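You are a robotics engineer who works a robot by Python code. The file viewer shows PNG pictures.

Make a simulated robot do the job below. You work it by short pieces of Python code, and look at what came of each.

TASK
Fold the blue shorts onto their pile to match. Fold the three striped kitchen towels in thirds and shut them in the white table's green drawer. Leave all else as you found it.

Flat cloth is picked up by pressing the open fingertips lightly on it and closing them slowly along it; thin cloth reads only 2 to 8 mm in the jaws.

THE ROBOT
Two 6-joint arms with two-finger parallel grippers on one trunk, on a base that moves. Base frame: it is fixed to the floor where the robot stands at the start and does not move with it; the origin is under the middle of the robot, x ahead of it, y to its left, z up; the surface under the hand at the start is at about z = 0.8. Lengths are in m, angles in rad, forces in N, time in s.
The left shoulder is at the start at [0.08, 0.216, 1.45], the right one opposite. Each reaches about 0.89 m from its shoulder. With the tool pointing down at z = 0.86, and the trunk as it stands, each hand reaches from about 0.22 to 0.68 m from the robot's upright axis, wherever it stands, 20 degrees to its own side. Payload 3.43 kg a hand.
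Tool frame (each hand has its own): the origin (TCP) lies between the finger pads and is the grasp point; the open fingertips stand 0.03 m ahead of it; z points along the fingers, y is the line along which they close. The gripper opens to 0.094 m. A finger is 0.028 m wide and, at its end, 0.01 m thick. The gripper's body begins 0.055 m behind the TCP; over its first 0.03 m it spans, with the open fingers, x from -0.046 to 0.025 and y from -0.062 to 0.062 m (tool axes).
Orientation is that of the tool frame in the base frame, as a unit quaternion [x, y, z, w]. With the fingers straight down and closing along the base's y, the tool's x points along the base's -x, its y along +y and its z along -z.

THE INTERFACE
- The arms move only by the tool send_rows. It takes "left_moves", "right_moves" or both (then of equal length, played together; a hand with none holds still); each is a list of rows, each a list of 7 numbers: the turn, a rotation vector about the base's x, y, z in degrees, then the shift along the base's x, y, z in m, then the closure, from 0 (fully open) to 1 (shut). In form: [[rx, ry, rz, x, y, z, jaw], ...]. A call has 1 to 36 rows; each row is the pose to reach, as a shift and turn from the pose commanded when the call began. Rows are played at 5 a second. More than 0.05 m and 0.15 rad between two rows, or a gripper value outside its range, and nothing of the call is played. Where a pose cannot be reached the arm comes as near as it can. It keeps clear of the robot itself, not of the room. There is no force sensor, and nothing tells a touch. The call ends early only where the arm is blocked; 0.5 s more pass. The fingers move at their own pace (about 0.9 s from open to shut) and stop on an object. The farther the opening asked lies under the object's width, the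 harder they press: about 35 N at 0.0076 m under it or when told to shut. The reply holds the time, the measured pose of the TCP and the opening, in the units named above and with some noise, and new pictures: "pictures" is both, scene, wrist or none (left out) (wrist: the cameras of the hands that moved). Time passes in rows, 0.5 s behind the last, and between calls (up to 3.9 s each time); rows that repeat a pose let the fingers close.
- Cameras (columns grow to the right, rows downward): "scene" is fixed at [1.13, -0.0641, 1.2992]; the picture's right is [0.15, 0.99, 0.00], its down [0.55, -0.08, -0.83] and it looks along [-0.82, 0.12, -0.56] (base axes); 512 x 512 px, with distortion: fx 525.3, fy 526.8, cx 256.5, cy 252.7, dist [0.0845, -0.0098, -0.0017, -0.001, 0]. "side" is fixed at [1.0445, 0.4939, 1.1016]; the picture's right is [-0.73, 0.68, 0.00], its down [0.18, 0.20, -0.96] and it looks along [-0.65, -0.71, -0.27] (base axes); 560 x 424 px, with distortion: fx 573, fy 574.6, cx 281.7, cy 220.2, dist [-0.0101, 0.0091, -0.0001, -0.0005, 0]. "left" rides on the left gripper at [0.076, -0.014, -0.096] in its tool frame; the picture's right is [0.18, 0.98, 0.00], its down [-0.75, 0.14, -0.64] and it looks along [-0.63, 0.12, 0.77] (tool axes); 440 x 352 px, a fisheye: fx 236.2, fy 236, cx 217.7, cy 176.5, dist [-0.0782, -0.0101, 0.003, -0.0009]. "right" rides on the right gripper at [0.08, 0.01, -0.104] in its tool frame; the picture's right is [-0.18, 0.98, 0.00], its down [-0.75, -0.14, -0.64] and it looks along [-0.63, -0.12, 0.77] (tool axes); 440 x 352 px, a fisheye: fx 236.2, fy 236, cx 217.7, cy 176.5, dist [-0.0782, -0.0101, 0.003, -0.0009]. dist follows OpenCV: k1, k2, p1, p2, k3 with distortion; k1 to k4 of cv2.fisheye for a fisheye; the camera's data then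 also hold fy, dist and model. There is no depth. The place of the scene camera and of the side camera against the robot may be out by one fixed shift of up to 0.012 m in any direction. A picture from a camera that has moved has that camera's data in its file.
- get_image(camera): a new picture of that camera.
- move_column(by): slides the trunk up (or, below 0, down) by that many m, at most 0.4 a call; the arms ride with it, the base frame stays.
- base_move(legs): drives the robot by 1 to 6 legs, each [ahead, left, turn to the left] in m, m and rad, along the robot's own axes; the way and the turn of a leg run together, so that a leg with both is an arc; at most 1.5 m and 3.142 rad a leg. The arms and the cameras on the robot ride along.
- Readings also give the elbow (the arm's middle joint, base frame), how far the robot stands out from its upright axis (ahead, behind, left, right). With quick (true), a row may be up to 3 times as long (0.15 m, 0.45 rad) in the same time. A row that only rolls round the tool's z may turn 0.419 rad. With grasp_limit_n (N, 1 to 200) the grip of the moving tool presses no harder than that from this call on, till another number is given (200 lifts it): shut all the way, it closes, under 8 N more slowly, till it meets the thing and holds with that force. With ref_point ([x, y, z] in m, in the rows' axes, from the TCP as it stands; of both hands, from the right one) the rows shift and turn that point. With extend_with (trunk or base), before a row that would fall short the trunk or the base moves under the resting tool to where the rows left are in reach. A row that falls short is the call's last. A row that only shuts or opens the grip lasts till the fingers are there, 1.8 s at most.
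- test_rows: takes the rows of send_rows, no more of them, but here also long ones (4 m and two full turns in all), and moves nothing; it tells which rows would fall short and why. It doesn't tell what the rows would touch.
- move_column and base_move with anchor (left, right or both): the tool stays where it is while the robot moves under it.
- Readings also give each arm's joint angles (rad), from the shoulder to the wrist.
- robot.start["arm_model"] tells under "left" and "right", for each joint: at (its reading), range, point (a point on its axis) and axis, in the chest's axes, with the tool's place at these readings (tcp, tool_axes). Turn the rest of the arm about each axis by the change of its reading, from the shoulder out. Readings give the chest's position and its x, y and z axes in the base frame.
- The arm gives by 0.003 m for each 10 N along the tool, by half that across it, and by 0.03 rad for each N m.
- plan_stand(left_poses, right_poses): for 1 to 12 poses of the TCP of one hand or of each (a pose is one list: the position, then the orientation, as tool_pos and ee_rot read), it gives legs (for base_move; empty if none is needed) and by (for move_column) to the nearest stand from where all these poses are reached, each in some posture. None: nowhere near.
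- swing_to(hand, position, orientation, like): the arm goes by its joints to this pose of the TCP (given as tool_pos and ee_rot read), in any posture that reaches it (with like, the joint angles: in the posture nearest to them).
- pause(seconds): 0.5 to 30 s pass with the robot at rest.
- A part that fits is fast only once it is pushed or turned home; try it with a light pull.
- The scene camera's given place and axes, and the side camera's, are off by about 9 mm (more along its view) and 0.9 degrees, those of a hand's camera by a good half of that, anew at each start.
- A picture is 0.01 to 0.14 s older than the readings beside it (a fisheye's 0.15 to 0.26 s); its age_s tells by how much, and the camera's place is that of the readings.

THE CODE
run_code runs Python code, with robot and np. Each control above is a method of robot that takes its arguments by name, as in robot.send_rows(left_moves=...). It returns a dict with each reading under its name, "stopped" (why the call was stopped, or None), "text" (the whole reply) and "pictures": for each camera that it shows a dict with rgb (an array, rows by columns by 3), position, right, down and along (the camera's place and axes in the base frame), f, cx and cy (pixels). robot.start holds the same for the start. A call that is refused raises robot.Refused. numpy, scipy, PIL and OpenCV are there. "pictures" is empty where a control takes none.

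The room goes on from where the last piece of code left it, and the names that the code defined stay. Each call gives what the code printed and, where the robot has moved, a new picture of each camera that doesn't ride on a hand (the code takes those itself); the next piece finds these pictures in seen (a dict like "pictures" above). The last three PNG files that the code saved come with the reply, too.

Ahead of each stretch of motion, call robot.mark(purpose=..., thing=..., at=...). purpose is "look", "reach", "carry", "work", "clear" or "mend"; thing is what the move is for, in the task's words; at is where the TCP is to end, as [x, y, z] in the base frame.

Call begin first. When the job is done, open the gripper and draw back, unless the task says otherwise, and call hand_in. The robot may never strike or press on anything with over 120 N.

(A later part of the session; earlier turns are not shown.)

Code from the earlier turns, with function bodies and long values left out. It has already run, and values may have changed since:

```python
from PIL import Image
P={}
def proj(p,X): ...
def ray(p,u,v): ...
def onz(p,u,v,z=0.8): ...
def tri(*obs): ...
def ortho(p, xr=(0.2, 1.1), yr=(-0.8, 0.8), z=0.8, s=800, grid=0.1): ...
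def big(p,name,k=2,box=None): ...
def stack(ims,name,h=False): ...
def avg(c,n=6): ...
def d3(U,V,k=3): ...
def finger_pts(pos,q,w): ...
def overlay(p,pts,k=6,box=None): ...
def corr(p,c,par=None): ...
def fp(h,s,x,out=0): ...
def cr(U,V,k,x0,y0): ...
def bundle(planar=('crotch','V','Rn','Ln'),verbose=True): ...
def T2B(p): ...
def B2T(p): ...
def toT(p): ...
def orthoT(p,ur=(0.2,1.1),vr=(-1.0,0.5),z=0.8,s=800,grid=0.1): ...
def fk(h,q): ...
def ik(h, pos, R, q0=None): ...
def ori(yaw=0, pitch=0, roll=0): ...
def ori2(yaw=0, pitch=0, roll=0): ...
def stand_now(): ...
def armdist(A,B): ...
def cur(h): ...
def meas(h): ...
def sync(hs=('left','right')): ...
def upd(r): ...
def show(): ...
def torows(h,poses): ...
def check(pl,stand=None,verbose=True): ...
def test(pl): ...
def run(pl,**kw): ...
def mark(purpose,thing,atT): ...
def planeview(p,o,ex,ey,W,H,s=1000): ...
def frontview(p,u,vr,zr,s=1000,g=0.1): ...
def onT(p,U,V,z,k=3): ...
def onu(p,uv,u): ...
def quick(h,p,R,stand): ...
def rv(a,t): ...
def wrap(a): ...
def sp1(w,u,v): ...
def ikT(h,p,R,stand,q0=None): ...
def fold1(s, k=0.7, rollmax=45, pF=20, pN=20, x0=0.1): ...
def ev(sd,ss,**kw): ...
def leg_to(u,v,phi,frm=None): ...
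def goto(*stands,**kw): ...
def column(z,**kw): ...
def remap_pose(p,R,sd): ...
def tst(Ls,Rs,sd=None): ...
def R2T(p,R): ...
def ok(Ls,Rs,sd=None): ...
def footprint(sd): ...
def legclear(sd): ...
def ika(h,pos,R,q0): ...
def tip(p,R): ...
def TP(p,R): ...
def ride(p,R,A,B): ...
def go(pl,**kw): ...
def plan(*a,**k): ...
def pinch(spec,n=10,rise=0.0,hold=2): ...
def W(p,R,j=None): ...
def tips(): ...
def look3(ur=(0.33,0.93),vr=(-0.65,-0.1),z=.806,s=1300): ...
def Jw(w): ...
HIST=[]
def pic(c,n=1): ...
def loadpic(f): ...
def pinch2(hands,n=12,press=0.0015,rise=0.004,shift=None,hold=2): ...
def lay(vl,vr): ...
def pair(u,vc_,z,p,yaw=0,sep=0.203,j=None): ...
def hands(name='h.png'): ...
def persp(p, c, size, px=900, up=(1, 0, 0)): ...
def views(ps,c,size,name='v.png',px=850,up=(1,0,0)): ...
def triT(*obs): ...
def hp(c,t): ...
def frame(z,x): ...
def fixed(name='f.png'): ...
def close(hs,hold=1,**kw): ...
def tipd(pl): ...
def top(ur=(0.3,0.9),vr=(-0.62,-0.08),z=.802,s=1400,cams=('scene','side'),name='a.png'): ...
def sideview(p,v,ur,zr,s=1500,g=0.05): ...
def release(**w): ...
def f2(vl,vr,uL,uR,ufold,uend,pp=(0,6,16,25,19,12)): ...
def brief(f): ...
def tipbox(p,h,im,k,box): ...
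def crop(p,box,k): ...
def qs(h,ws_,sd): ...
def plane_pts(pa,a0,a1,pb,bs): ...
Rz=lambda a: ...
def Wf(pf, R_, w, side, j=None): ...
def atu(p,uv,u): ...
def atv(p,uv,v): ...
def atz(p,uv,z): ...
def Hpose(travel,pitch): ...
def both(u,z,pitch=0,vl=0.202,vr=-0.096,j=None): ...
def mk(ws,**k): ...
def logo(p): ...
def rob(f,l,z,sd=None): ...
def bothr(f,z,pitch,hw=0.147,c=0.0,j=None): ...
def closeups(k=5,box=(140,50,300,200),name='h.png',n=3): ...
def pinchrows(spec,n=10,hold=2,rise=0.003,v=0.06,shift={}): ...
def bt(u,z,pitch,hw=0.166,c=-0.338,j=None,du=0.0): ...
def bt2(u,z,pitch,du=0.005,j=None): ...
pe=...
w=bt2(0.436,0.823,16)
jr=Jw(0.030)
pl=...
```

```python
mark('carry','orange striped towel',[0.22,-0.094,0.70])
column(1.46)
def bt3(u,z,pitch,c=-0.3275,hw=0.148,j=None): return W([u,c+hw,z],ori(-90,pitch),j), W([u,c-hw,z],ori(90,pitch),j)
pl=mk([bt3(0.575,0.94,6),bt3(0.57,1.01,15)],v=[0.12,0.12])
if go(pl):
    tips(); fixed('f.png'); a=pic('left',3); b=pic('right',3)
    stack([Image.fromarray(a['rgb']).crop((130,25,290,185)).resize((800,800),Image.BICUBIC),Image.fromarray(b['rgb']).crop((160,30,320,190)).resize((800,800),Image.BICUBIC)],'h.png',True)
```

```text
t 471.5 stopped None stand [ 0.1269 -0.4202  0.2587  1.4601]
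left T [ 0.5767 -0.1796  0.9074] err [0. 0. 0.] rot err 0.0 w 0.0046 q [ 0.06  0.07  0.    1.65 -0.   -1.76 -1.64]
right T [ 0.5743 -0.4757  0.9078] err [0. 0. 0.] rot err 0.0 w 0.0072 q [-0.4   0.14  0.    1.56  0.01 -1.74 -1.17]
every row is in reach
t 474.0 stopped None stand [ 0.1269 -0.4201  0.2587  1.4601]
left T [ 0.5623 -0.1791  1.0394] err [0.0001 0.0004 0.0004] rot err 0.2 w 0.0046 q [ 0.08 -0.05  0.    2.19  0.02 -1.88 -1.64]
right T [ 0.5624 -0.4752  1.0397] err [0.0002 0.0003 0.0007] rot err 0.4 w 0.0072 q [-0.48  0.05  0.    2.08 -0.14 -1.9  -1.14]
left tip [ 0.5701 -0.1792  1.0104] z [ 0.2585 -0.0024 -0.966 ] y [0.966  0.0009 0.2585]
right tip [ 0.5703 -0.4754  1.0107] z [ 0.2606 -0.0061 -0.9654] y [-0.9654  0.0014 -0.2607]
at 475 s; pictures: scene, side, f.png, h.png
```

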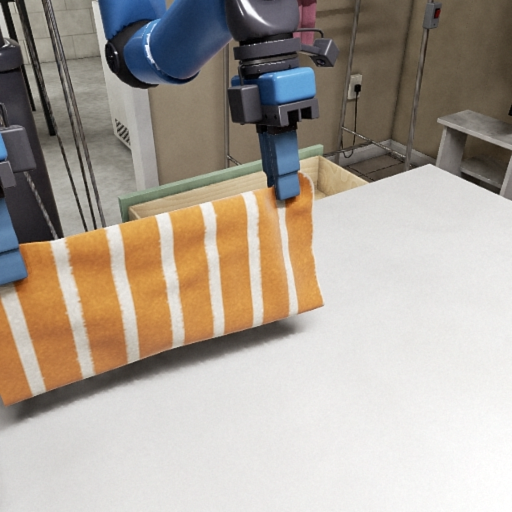

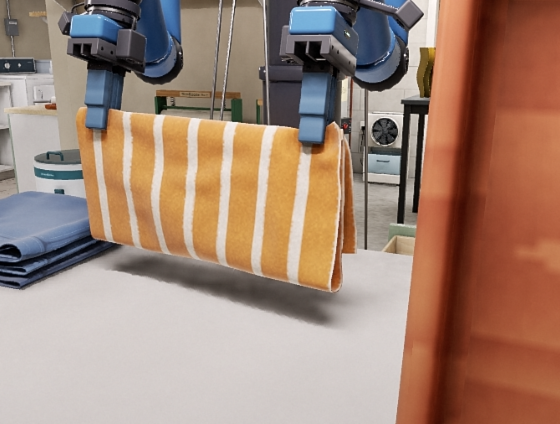

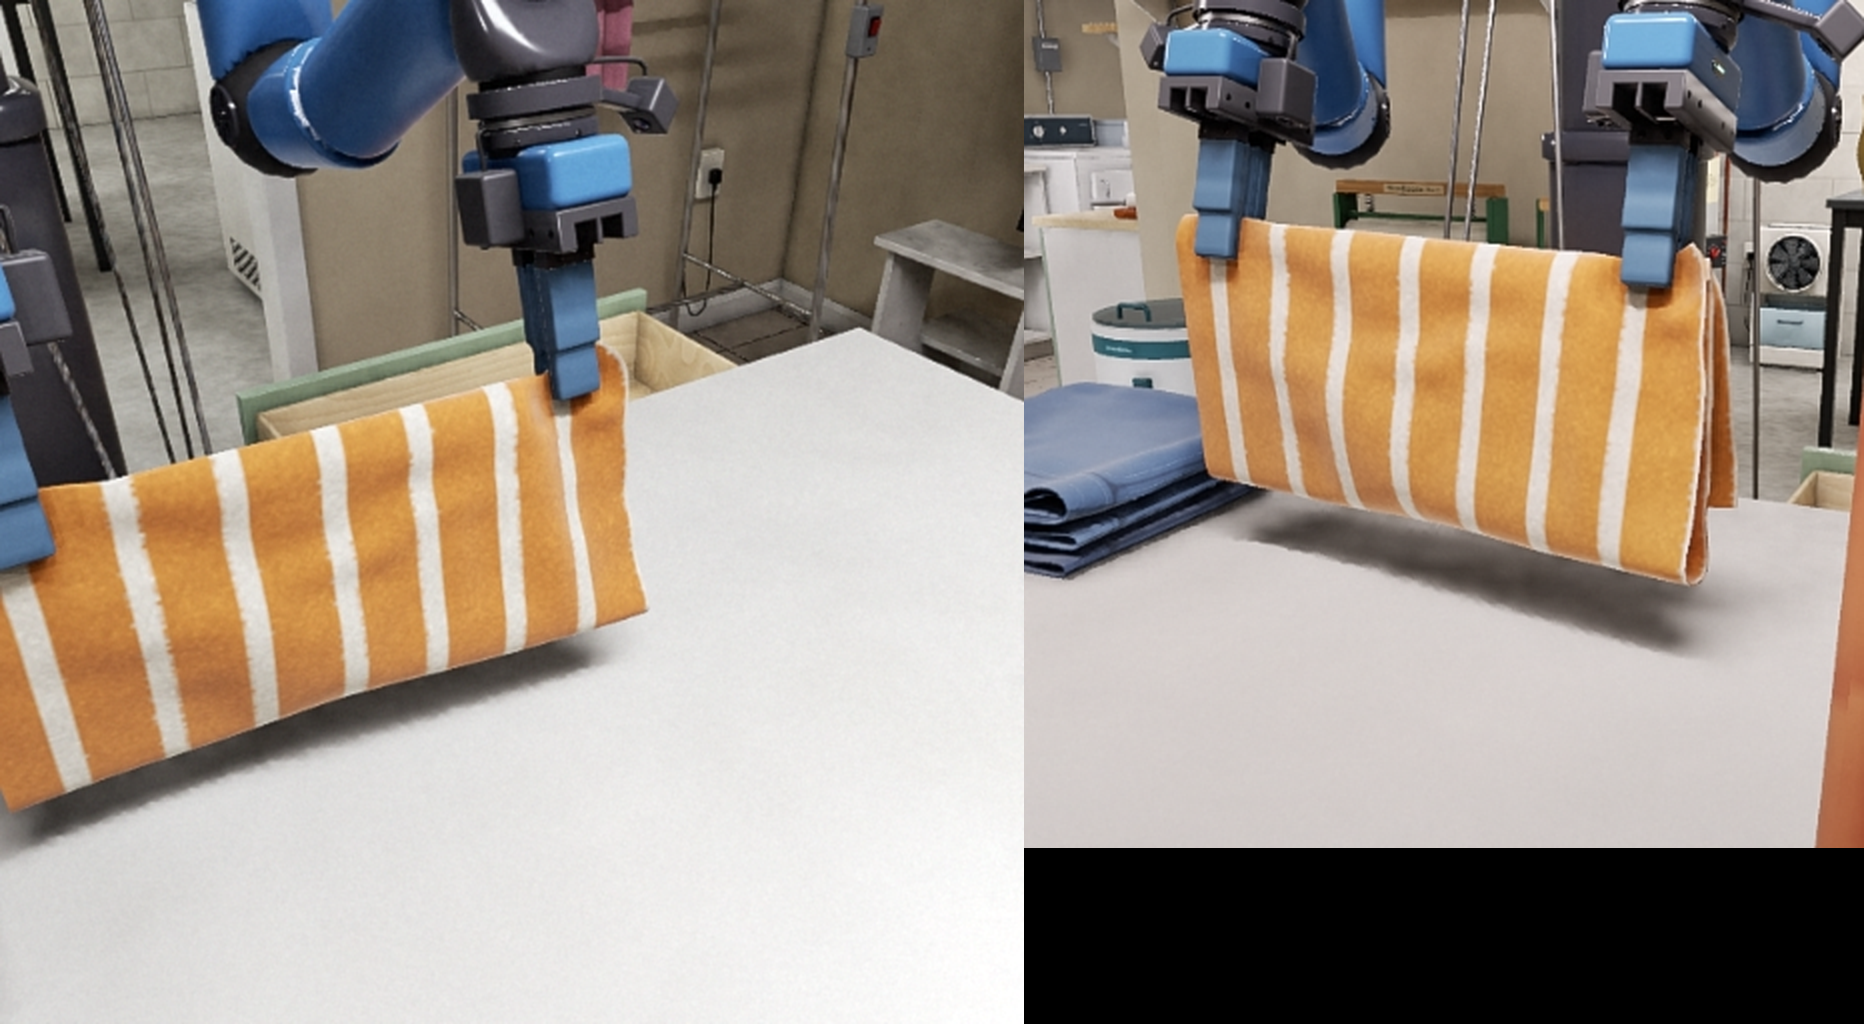

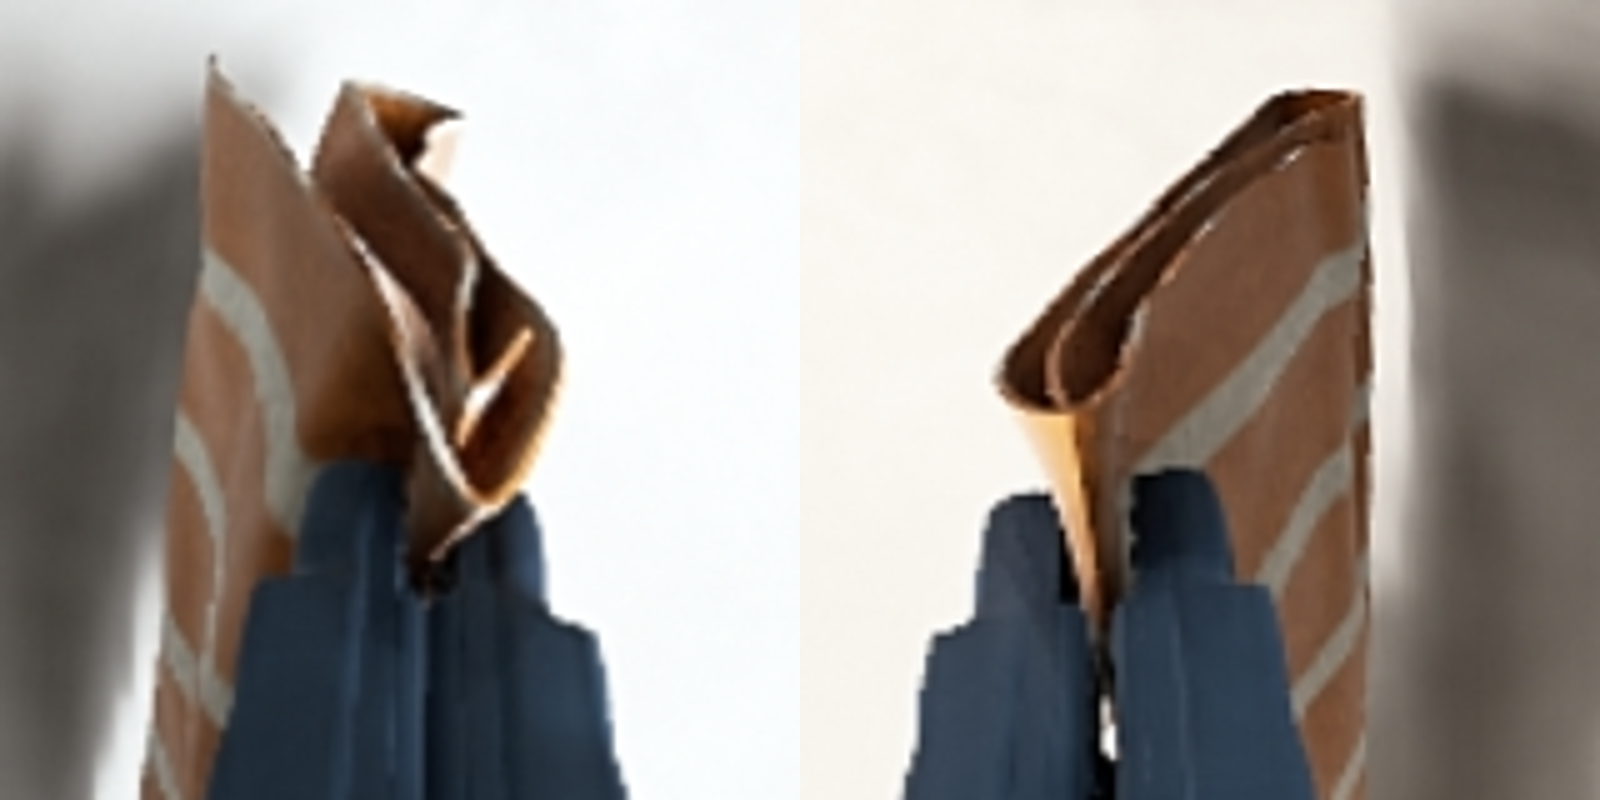

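```python
print('bottom',triT((P['scene'],323,304),(P['side'],333,291)))
goto((-0.166,-0.375,0),(-0.164,0.015,0)); tips(); hands('h.png')
```

```text
bottom (array([ 0.608 , -0.1394,  0.8574]), [0.0011, 0.0011])
[[-0.2928190136779645, 0.0457663420674847, -0.004514587635420841], [0.0020000000000000018, 0.39, 0.0]] None
t 479.6 stopped None stand [-0.1685  0.0108 -0.3143  1.4601]
left T [0.2713 0.2483 1.0397] err [0. 0. 0.] rot err 0.0 w 0.0046 q [ 0.08 -0.05  0.    2.19  0.02 -1.88 -1.64]
right T [ 0.2694 -0.0481  1.0389] err [0. 0. 0.] rot err 0.0 w 0.0072 q [-0.48  0.05  0.    2.08 -0.13 -1.9  -1.14]
left tip [0.2791 0.2483 1.0107] z [ 0.259  -0.0006 -0.9659] y [ 0.9659 -0.0066  0.259 ]
right tip [ 0.2772 -0.0482  1.0099] z [ 0.2584 -0.004  -0.966 ] y [-0.966   0.0106 -0.2584]
at 480 s; pictures: scene, side, h.png
```

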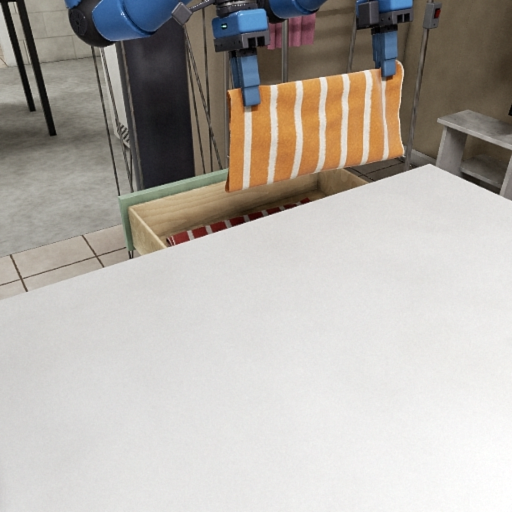

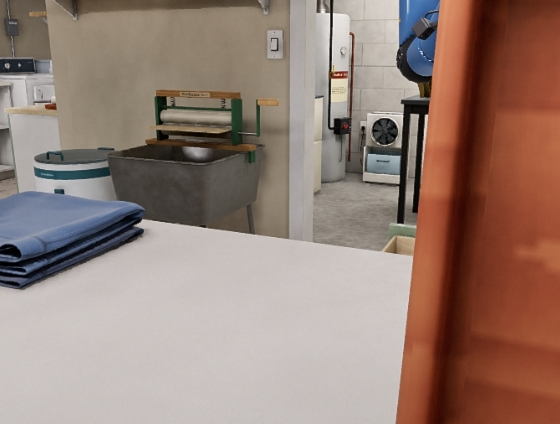

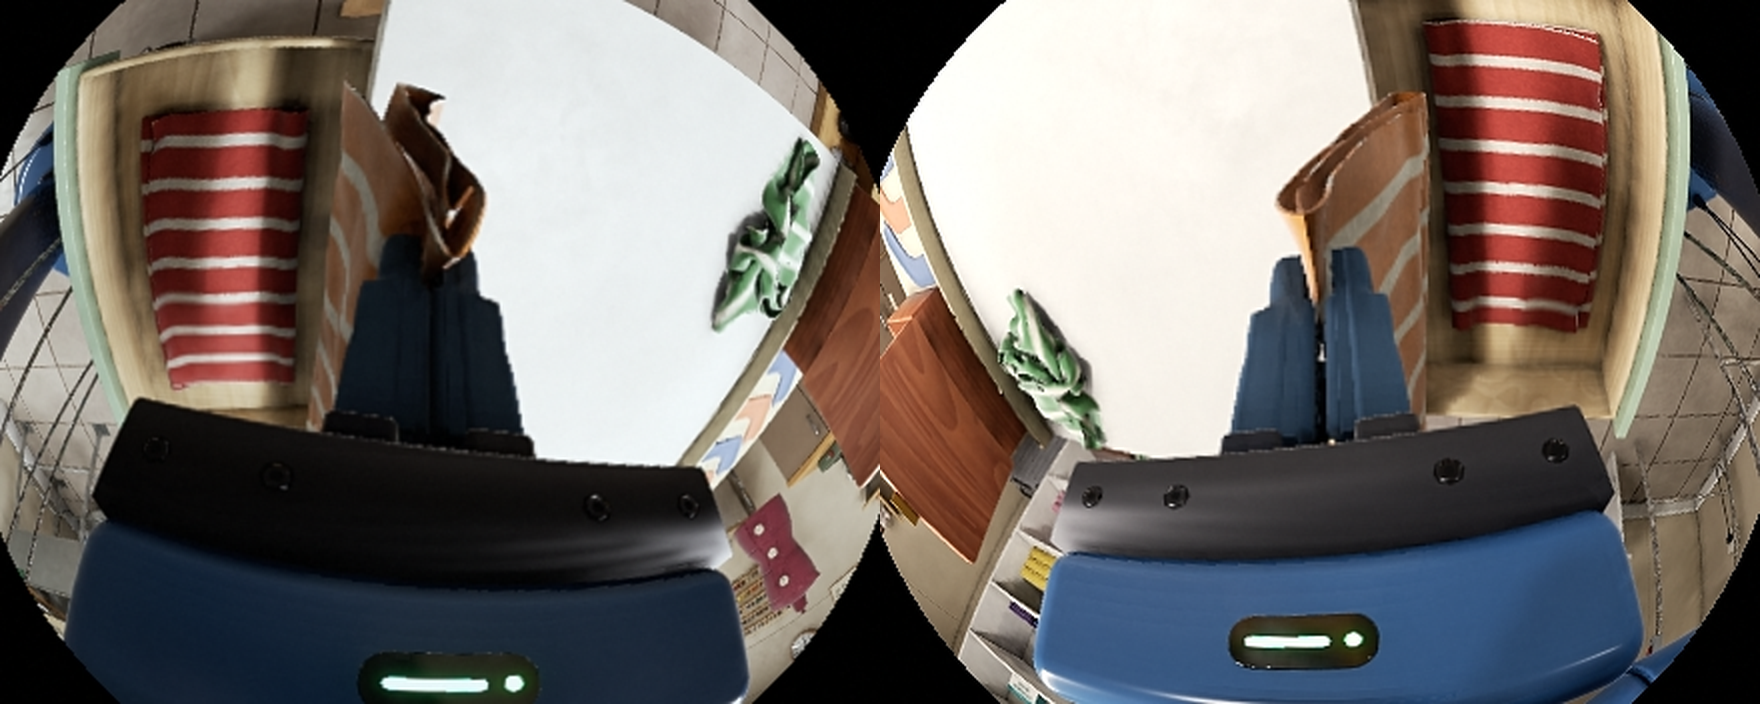

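```python
a=pic('left',3); b=pic('right',3)
stack([orthoT(a,(-0.02,0.32),(-0.22,0.33),0.668,1600,0.02),orthoT(b,(-0.02,0.32),(-0.22,0.33),0.668,1600,0.02)],'o.png',True); print(logo(b))
for nm,pa,pb in [('L far',(154,54),(290-0,165)),('L near',(72,58),(349,163)),('R far',(146,190),(272,12)),('R near',(87,194),(360,17))]:
    print(nm,triT((a,*pa),(b,*pb)))
```

```text
[(np.float64(236.2), np.float64(319.4), 41), (np.float64(203.0), np.float64(320.3), 198)]
L far (array([0.2445, 0.2345, 0.6741]), [0.0024, 0.0024])
L near (array([0.0758, 0.2367, 0.6591]), [0.0067, 0.0067])
R far (array([ 0.2451, -0.1319,  0.6642]), [0.0035, 0.0035])
R near (array([ 0.0662, -0.1366,  0.6689]), [0.001, 0.001])
at 480 s; pictures: o.png
```

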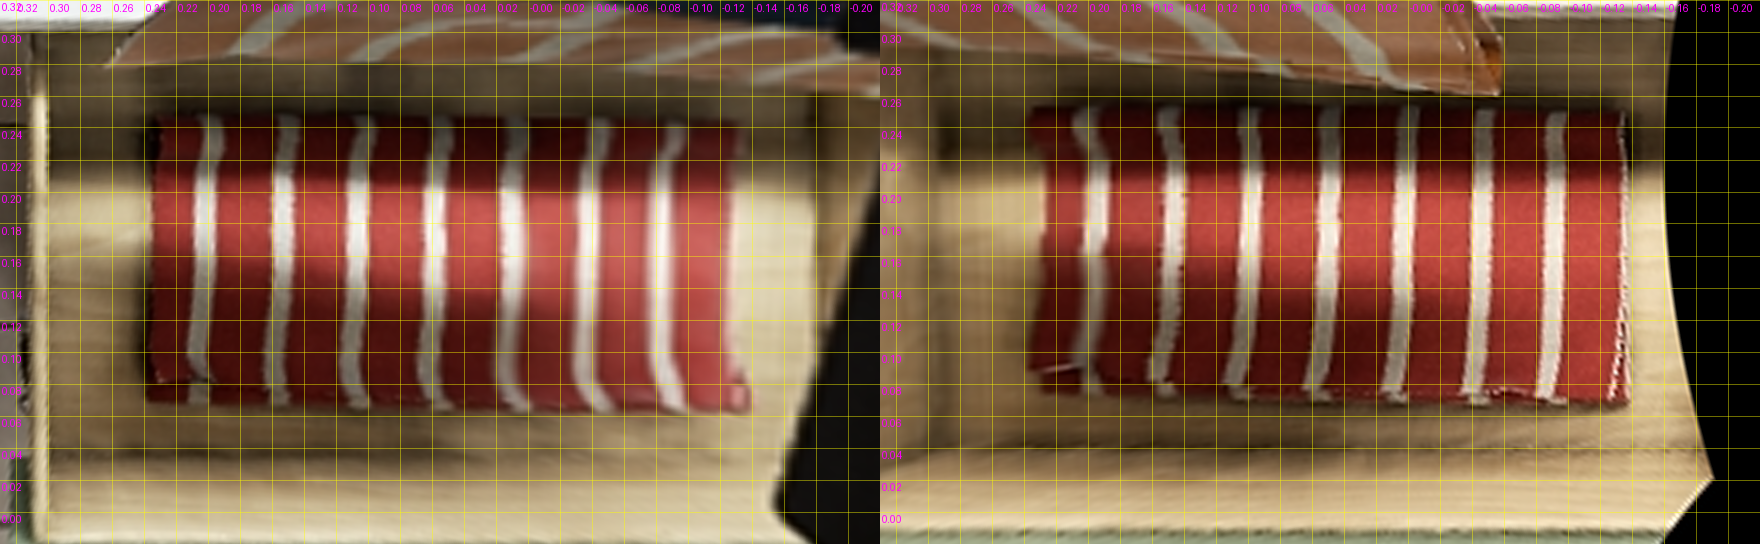

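```python
def bd(u,z,pitch,c=0.052,hw=0.148,j=None): return bt3(u,z,pitch,c,hw,j)
ws=[bd(0.22,0.975,13,0.075),bd(0.135,0.92,6,0.056),bd(0.095,0.885,2),bd(0.066,0.845,0)]
ws2=[bd(0.068,0.822,0),bd(0.125,0.775,0),bd(0.185,0.716,1),bd(0.219,0.677,2)]
test(mk(ws+ws2,v=0.15))
pl=mk(ws,v=[0.18,0.18,0.14,0.10])
if go(pl): tips(); hands('h.png'); big(pic('scene',3),'s.png',4,(90,30,380,280))
```

```text
every row is in reach
every row is in reach
t 482.3 stopped None stand [-0.1685  0.0111 -0.3143  1.4601]
left T [0.0657 0.2016 0.875 ] err [-0.0003  0.0016  0.    ] rot err 0.4 w 0.0046 q [-0.16 -0.56  0.    2.08  0.   -1.52 -1.41]
right T [ 0.0658 -0.0945  0.8749] err [-0.0002  0.0015 -0.0001] rot err 0.3 w 0.0072 q [-0.62 -0.46  0.    2.03  0.   -1.56 -0.95]
left tip [0.0657 0.2014 0.845 ] z [-0.0011 -0.0055 -1.    ] y [ 1.      0.0044 -0.0011]
right tip [ 0.0659 -0.0944  0.8449] z [ 0.0022  0.0039 -1.    ] y [-1.      0.     -0.0022]
at 483 s; pictures: scene, side, h.png, s.png
```

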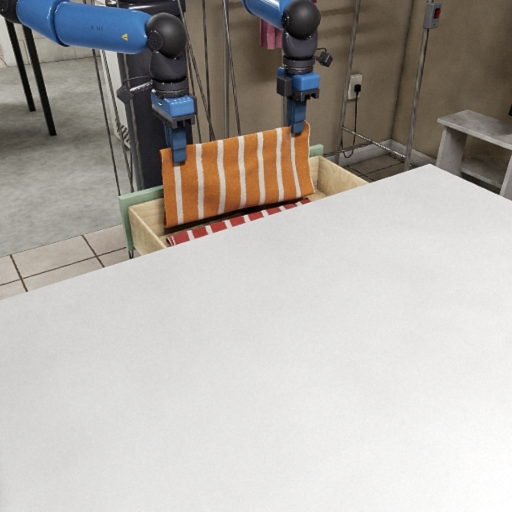

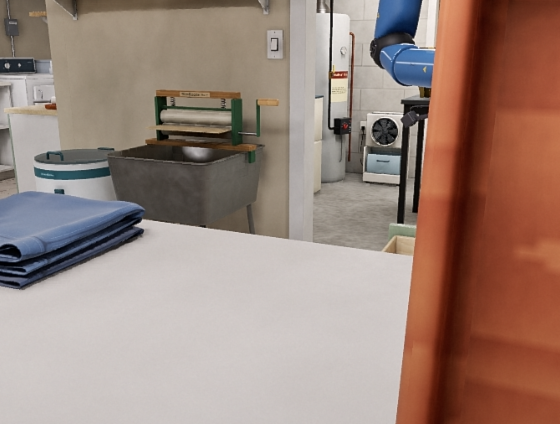

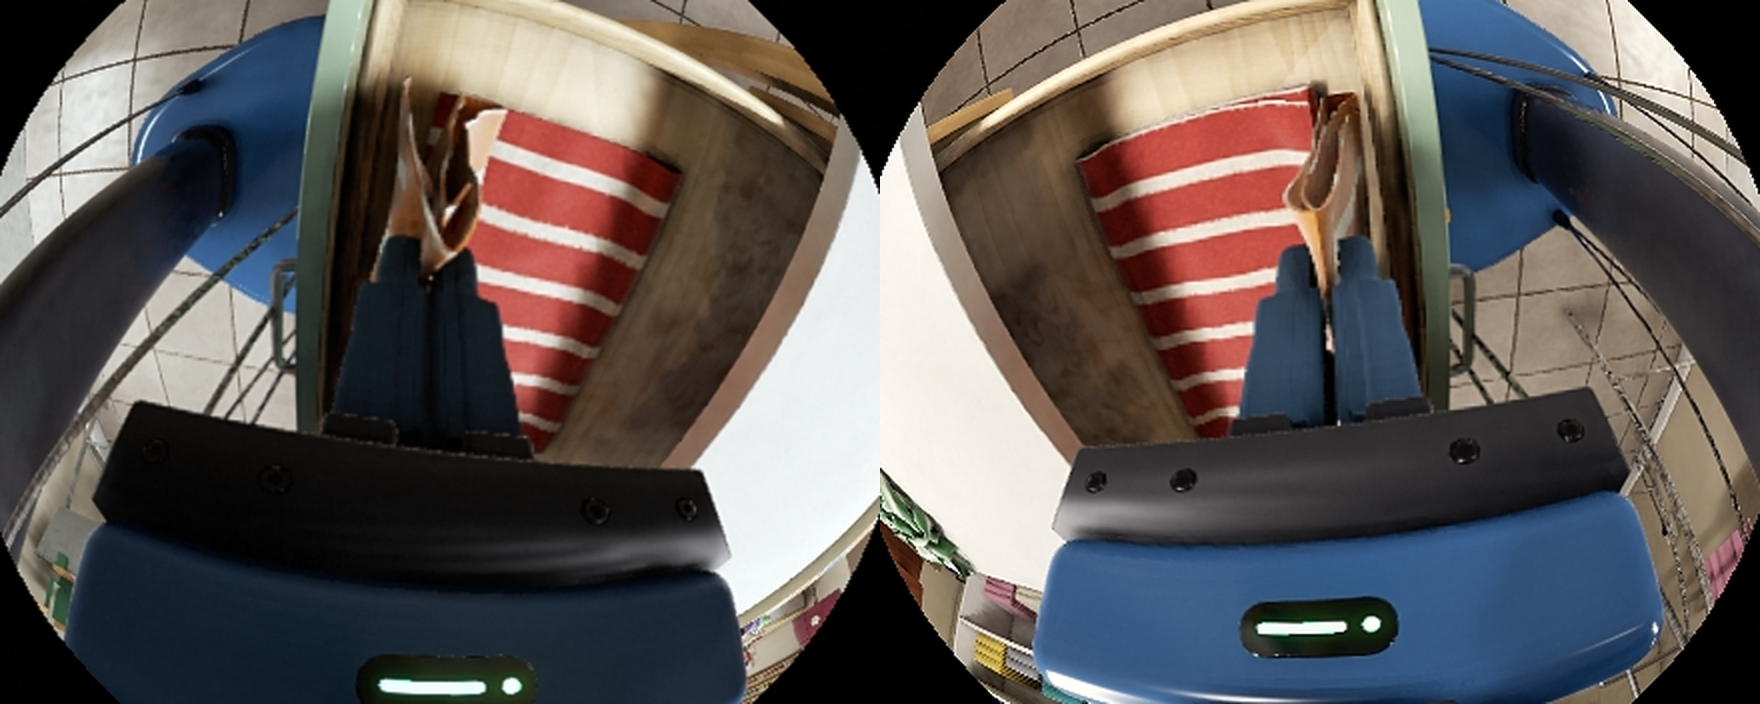

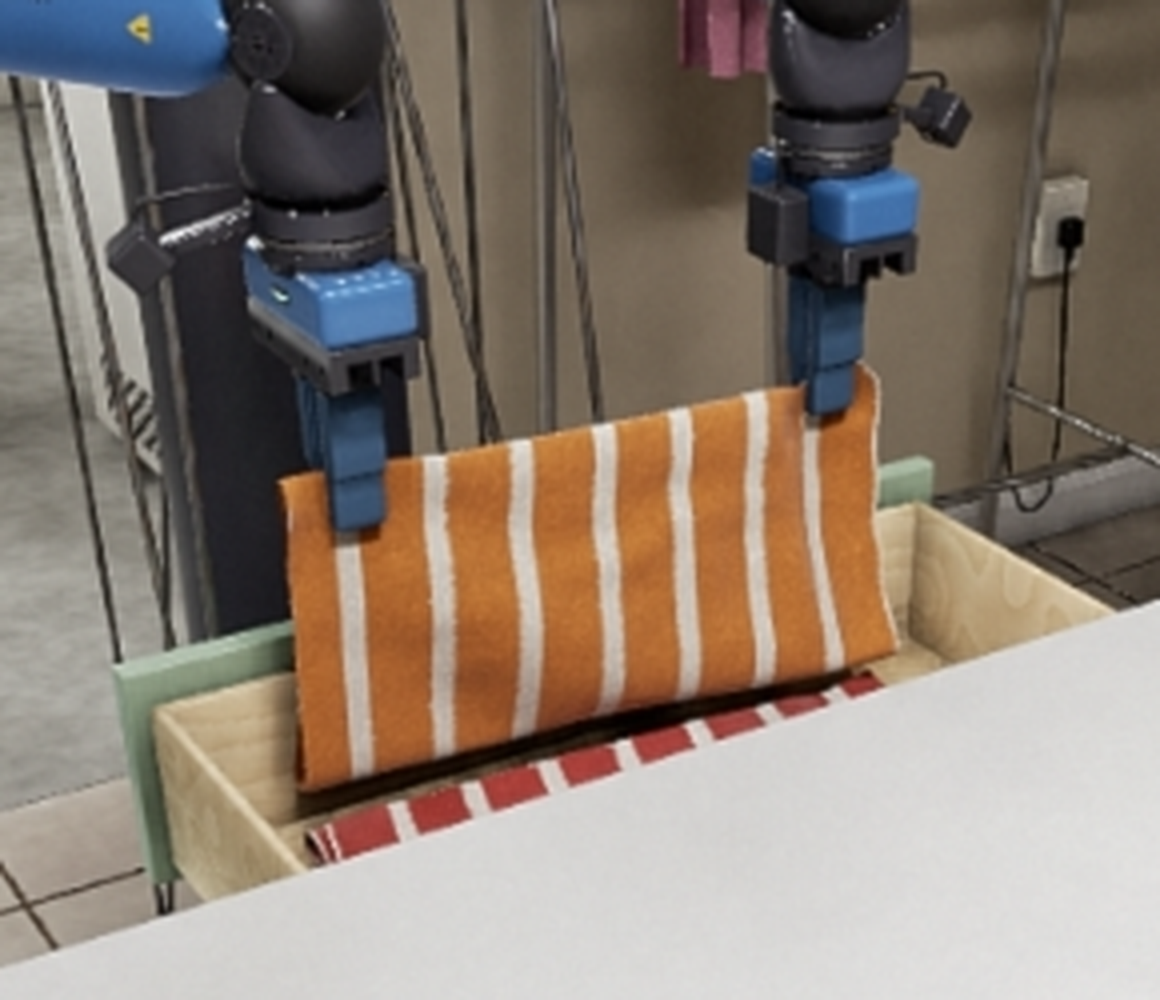

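```python
def bd2(u,z,pitch,yl): return W([u,0.2,z],ori(-90+yl,pitch)), W([u,-0.096,z],ori(90,pitch))
pl=mk([bd2(0.074,0.824,0,7),bd2(0.130,0.778,0,7),bd2(0.188,0.718,1,3),bd2(0.220,0.677,2,0)],v=[0.06,0.1,0.1,0.08])
if go(pl): tips(); hands('h.png')
```

```text
every row is in reach
t 486.3 stopped None stand [-0.1685  0.0111 -0.3143  1.4601]
left T [0.2187 0.2016 0.707 ] err [-0.0003  0.0016  0.    ] rot err 0.2 w 0.0046 q [-0.08  0.01  0.    1.06  0.   -1.03 -1.49]
right T [ 0.2187 -0.0939  0.7071] err [-0.0003  0.0021  0.0001] rot err 0.2 w 0.0072 q [-0.35  0.07  0.    0.99 -0.01 -1.02 -1.21]
left tip [0.2197 0.2015 0.677 ] z [ 0.0338 -0.004  -0.9994] y [0.9994 0.     0.0338]
right tip [ 0.2198 -0.0938  0.6771] z [ 0.0366  0.0026 -0.9993] y [-0.9993  0.0001 -0.0366]
at 486 s; pictures: scene, side, h.png
```

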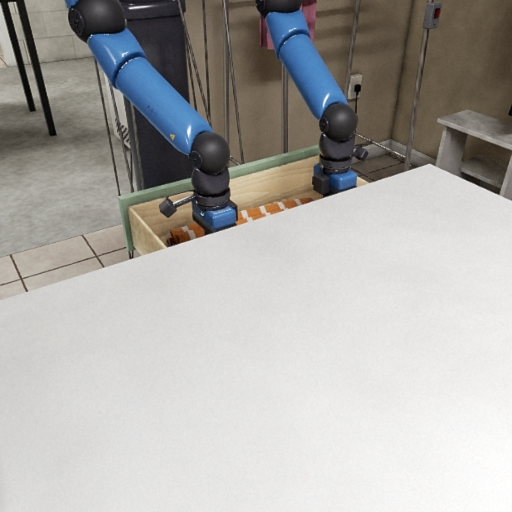

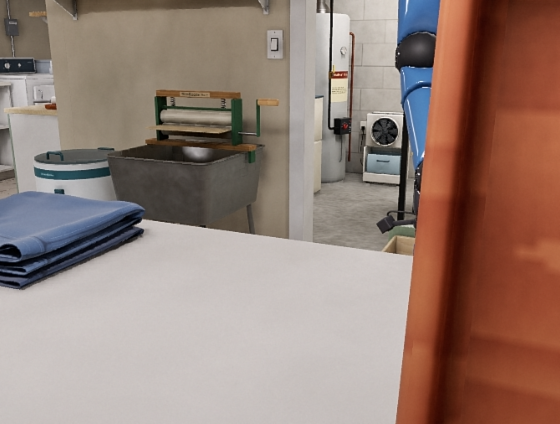

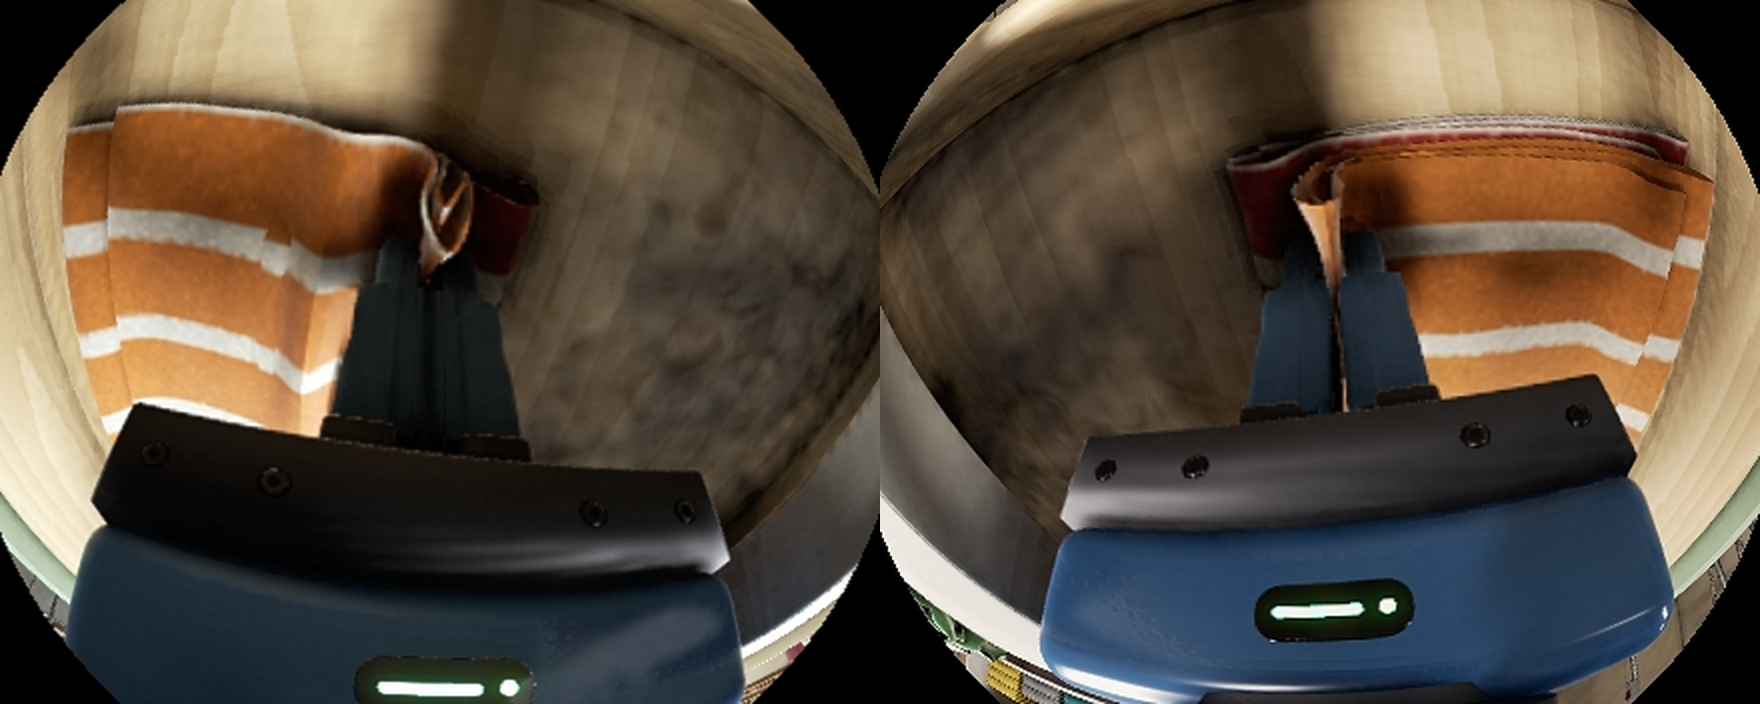

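```python
mark('clear','orange striped towel',[0.24,-0.096,0.91])
w1=[bd(0.222,0.681,2),bd(0.225,0.686,3)]; jr=Jw(0.044)
pl={h:[(*w1[0][i][:2],1.0),(*w1[1][i][:2],jr),(*w1[1][i][:2],jr),(*w1[1][i][:2],jr)] for i,h in enumerate(('left','right'))}
if go(pl):
    pl=mk([bd(0.224,0.73,3),bd(0.218,0.82,3),bd(0.24,0.89,5)],v=[0.1,0.2,0.2])
    go(pl); tips(); hands('h.png')
```

```text
every row is in reach
t 487.2 stopped None stand [-0.1685  0.0111 -0.3143  1.4601]
left T [0.2223 0.2017 0.7158] err [-0.0011  0.0017 -0.0002] rot err 0.4 w 0.0445 q [-0.08 -0.01  0.    1.11  0.   -1.05 -1.49]
right T [ 0.2232 -0.0949  0.7161] err [-0.0003  0.0011  0.0001] rot err 0.1 w 0.0441 q [-0.35  0.05  0.    1.04 -0.02 -1.04 -1.21]
every row is in reach
t 489.8 stopped None stand [-0.1685  0.0111 -0.3143  1.4601]
left T [0.2375 0.2016 0.9194] err [ 0.0001  0.0016 -0.0005] rot err 0.3 w 0.0445 q [-0.08 -0.13  0.    1.9  -0.01 -1.69 -1.49]
right T [ 0.2369 -0.0946  0.9198] err [-0.0005  0.0014 -0.0001] rot err 0.2 w 0.0441 q [-0.34 -0.08  0.    1.86 -0.03 -1.7  -1.23]
left tip [0.24   0.2017 0.8895] z [ 0.0826  0.002  -0.9966] y [0.9966 0.0004 0.0826]
right tip [ 0.2394 -0.0946  0.8899] z [ 0.0837  0.0003 -0.9965] y [-0.9965 -0.0005 -0.0837]
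at 490 s; pictures: scene, side, h.png
```

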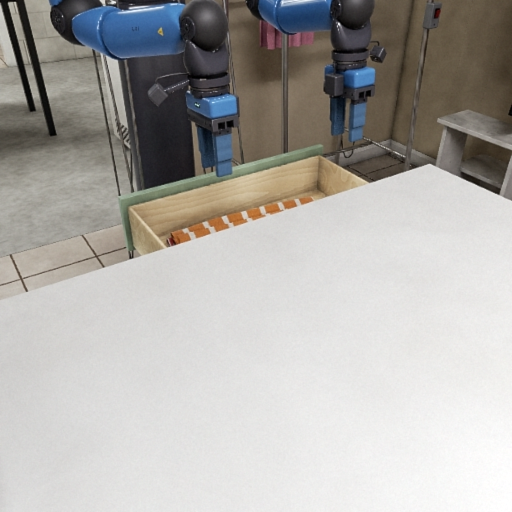

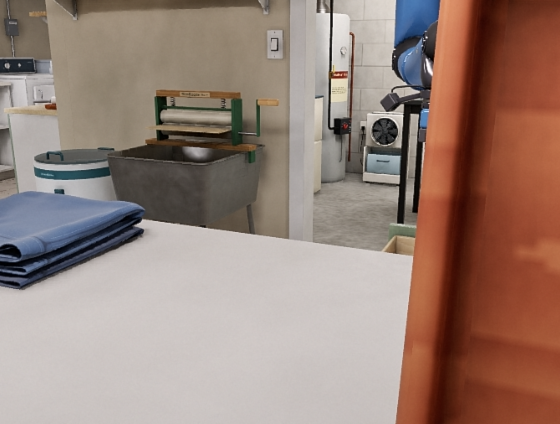

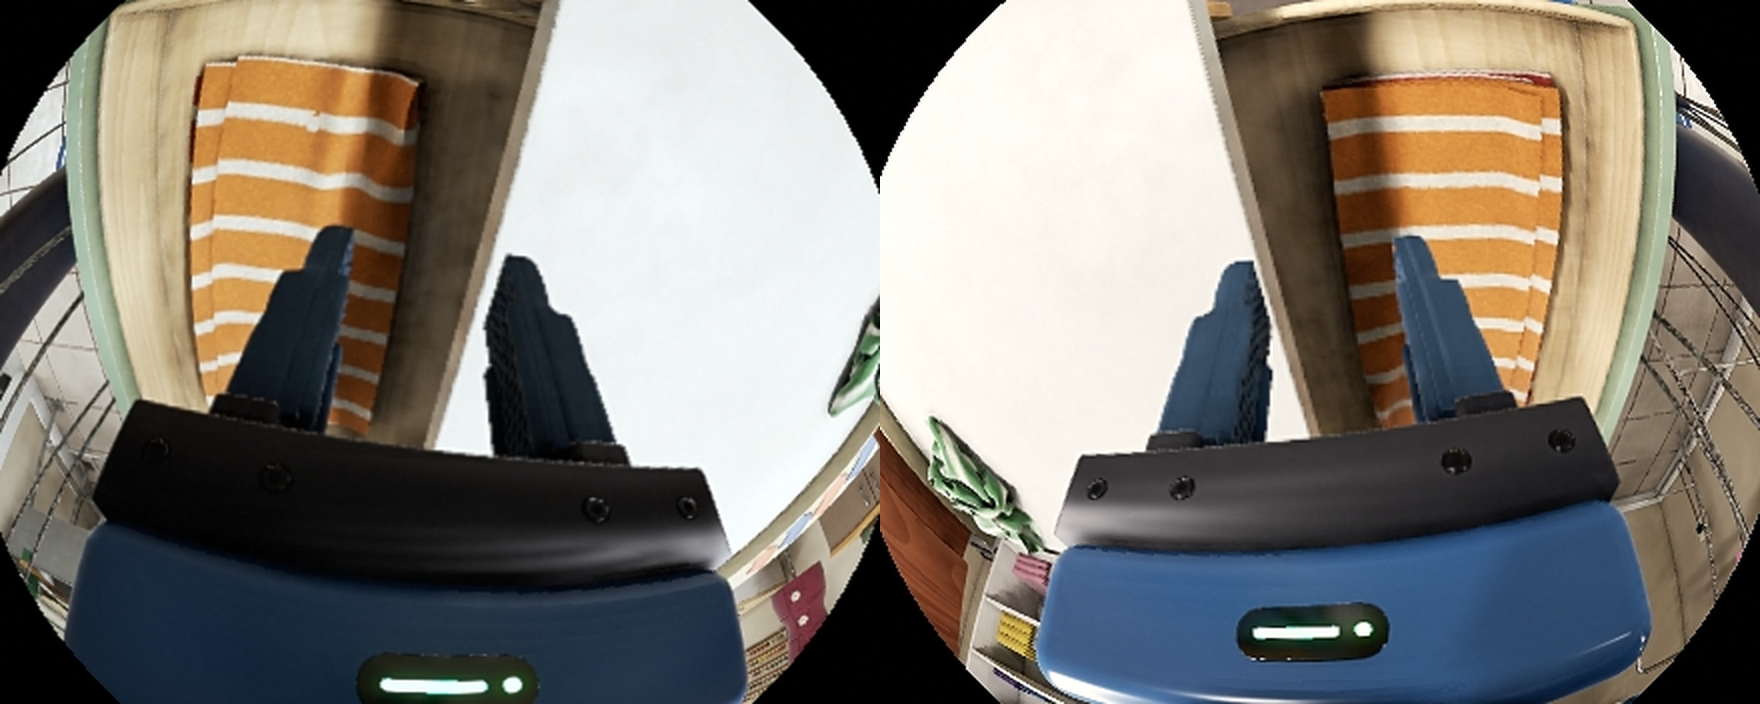

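```python
def gh(t,cam): return [p for p in HIST if abs(p['t']-t)<0.3 and p['cam']==cam][-1]
g1=gh(364.9,'left'); g2=gh(364.9,'right')
vs=views([g1,g2],[0.85,0.2,0.81],0.48,'v.png',900)
stack([orthoT(g1,(0.68,1.02),(0.0,0.44),0.808,2000,0.05),orthoT(g2,(0.68,1.02),(0.0,0.44),0.808,2000,0.05)],'o.png',True)
# which earlier pictures saw it closest
L=[]
for p in HIST:
    q=toT(p); D=np.linalg.norm(np.array([0.83,0.1,0.81])-q['position']); uv=proj(q,np.array([[0.83,0.1,0.81]]))[0]
    cosang=(np.array([0.83,0.1,0.81])-q['position'])@q['along']/D
    if p['cam'] in('left','right') and cosang>0.6 and 10<uv[0]<430 and 5<uv[1]<215: L.append((round(D,2),p['t'],p['cam'],uv.round()))
print(sorted(L,key=lambda x:x[0])[:14])
```

```text
[(np.float64(0.34), 233.6, 'right', array([ 24., 138.])), (np.float64(0.34), 233.6, 'right', array([ 24., 138.])), (np.float64(0.35), 288.5, 'left', array([285., 204.])), (np.float64(0.35), 288.5, 'right', array([157., 198.])), (np.float64(0.35), 288.5, 'left', array([285., 204.])), (np.float64(0.35), 288.5, 'right', array([157., 198.])), (np.float64(0.45), 352.3, 'left', array([344., 186.])), (np.float64(0.46), 352.3, 'right', array([103., 193.])), (np.float64(0.51), 364.9, 'left', array([336., 176.])), (np.float64(0.51), 364.9, 'left', array([336., 176.])), (np.float64(0.52), 364.9, 'right', array([111., 169.])), (np.float64(0.52), 364.9, 'right', array([111., 168.])), (np.float64(0.53), 325.6, 'right', array([112., 169.])), (np.float64(0.54), 227.7, 'left', array([138., 205.]))]
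at 490 s; pictures: v.png, o.png
```

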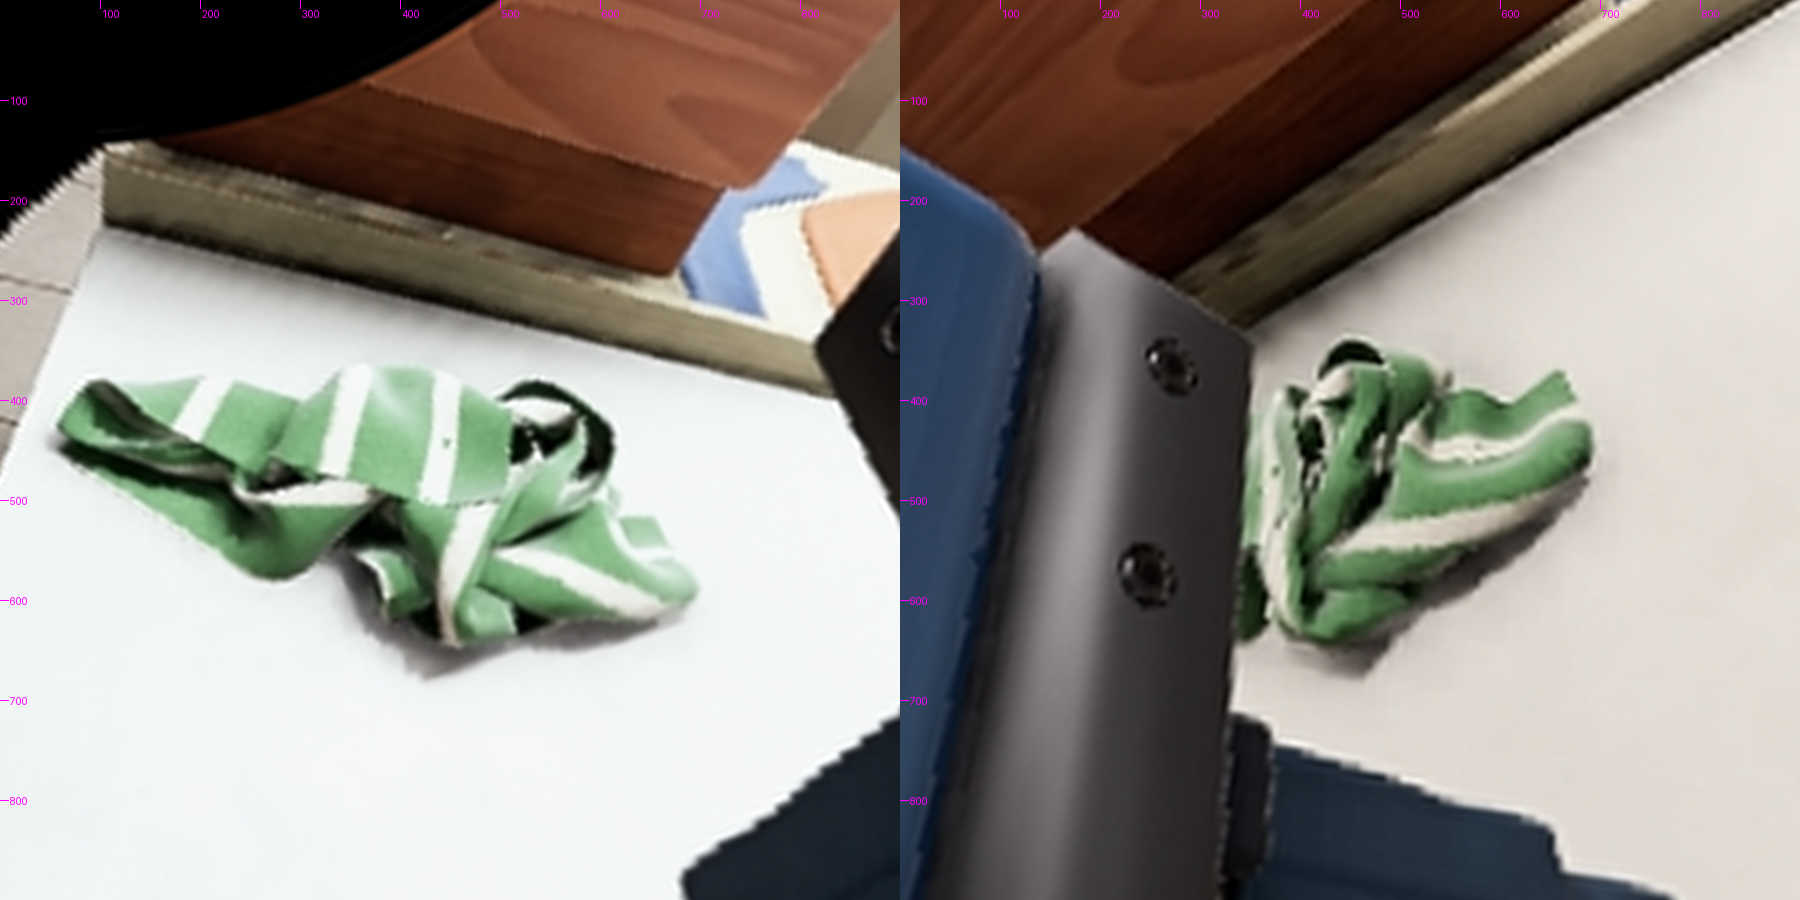

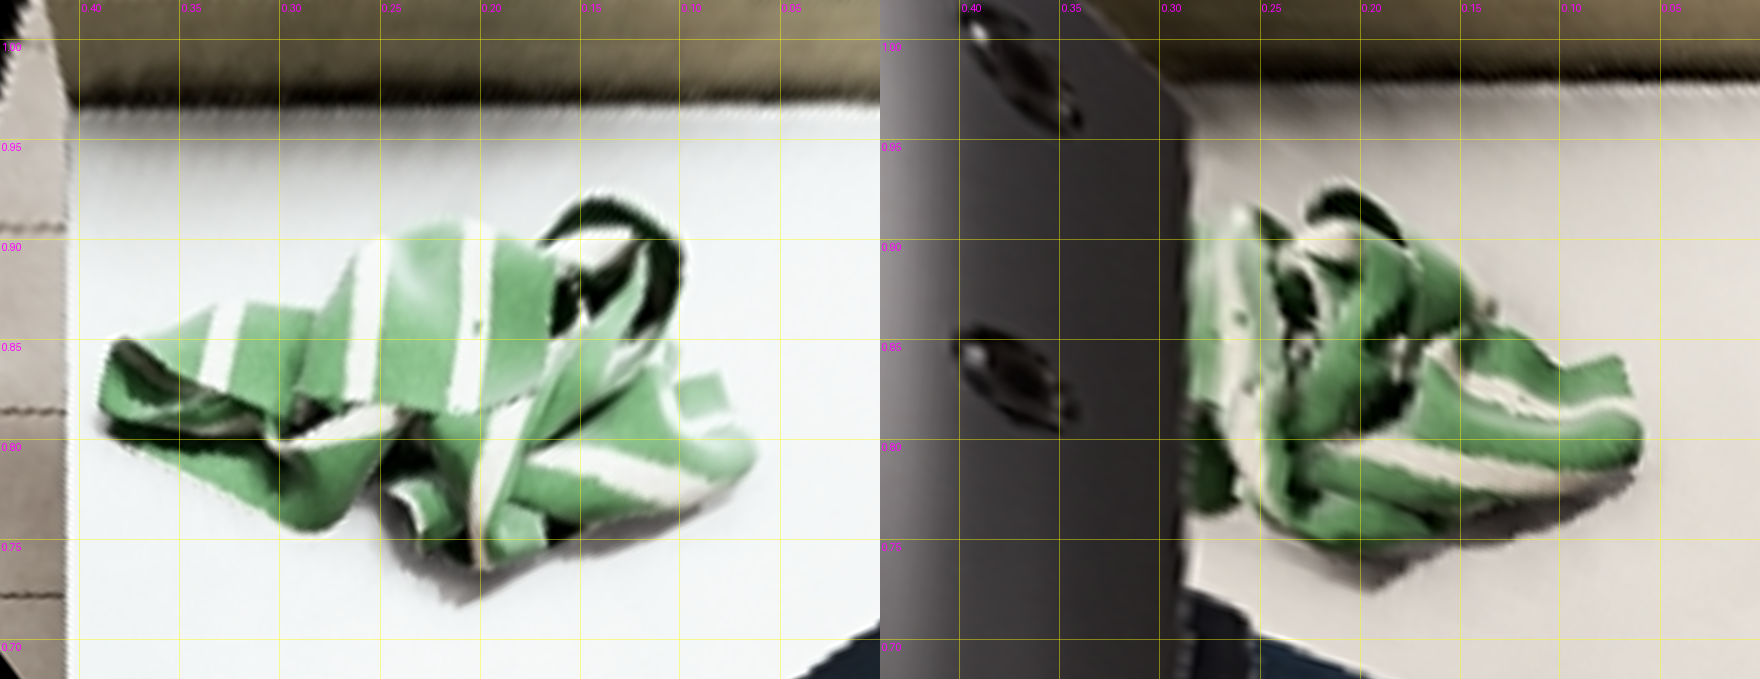

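```python
gs=[gh(233.6,'right'),gh(288.5,'left'),gh(288.5,'right')]
vs=views(gs,[0.82,0.15,0.81],0.3,'v.png',650)
vs2=views([gh(352.3,'left'),gh(352.3,'right'),g2],[0.82,0.15,0.81],0.3,'w.png',650)
for p in gs: print(toT(p)['position'])
```

```text
[0.543  0.1286 0.9887]
[0.6354 0.3234 1.0001]
[ 0.6379 -0.1216  1.0078]
at 490 s; pictures: v.png, w.png
```

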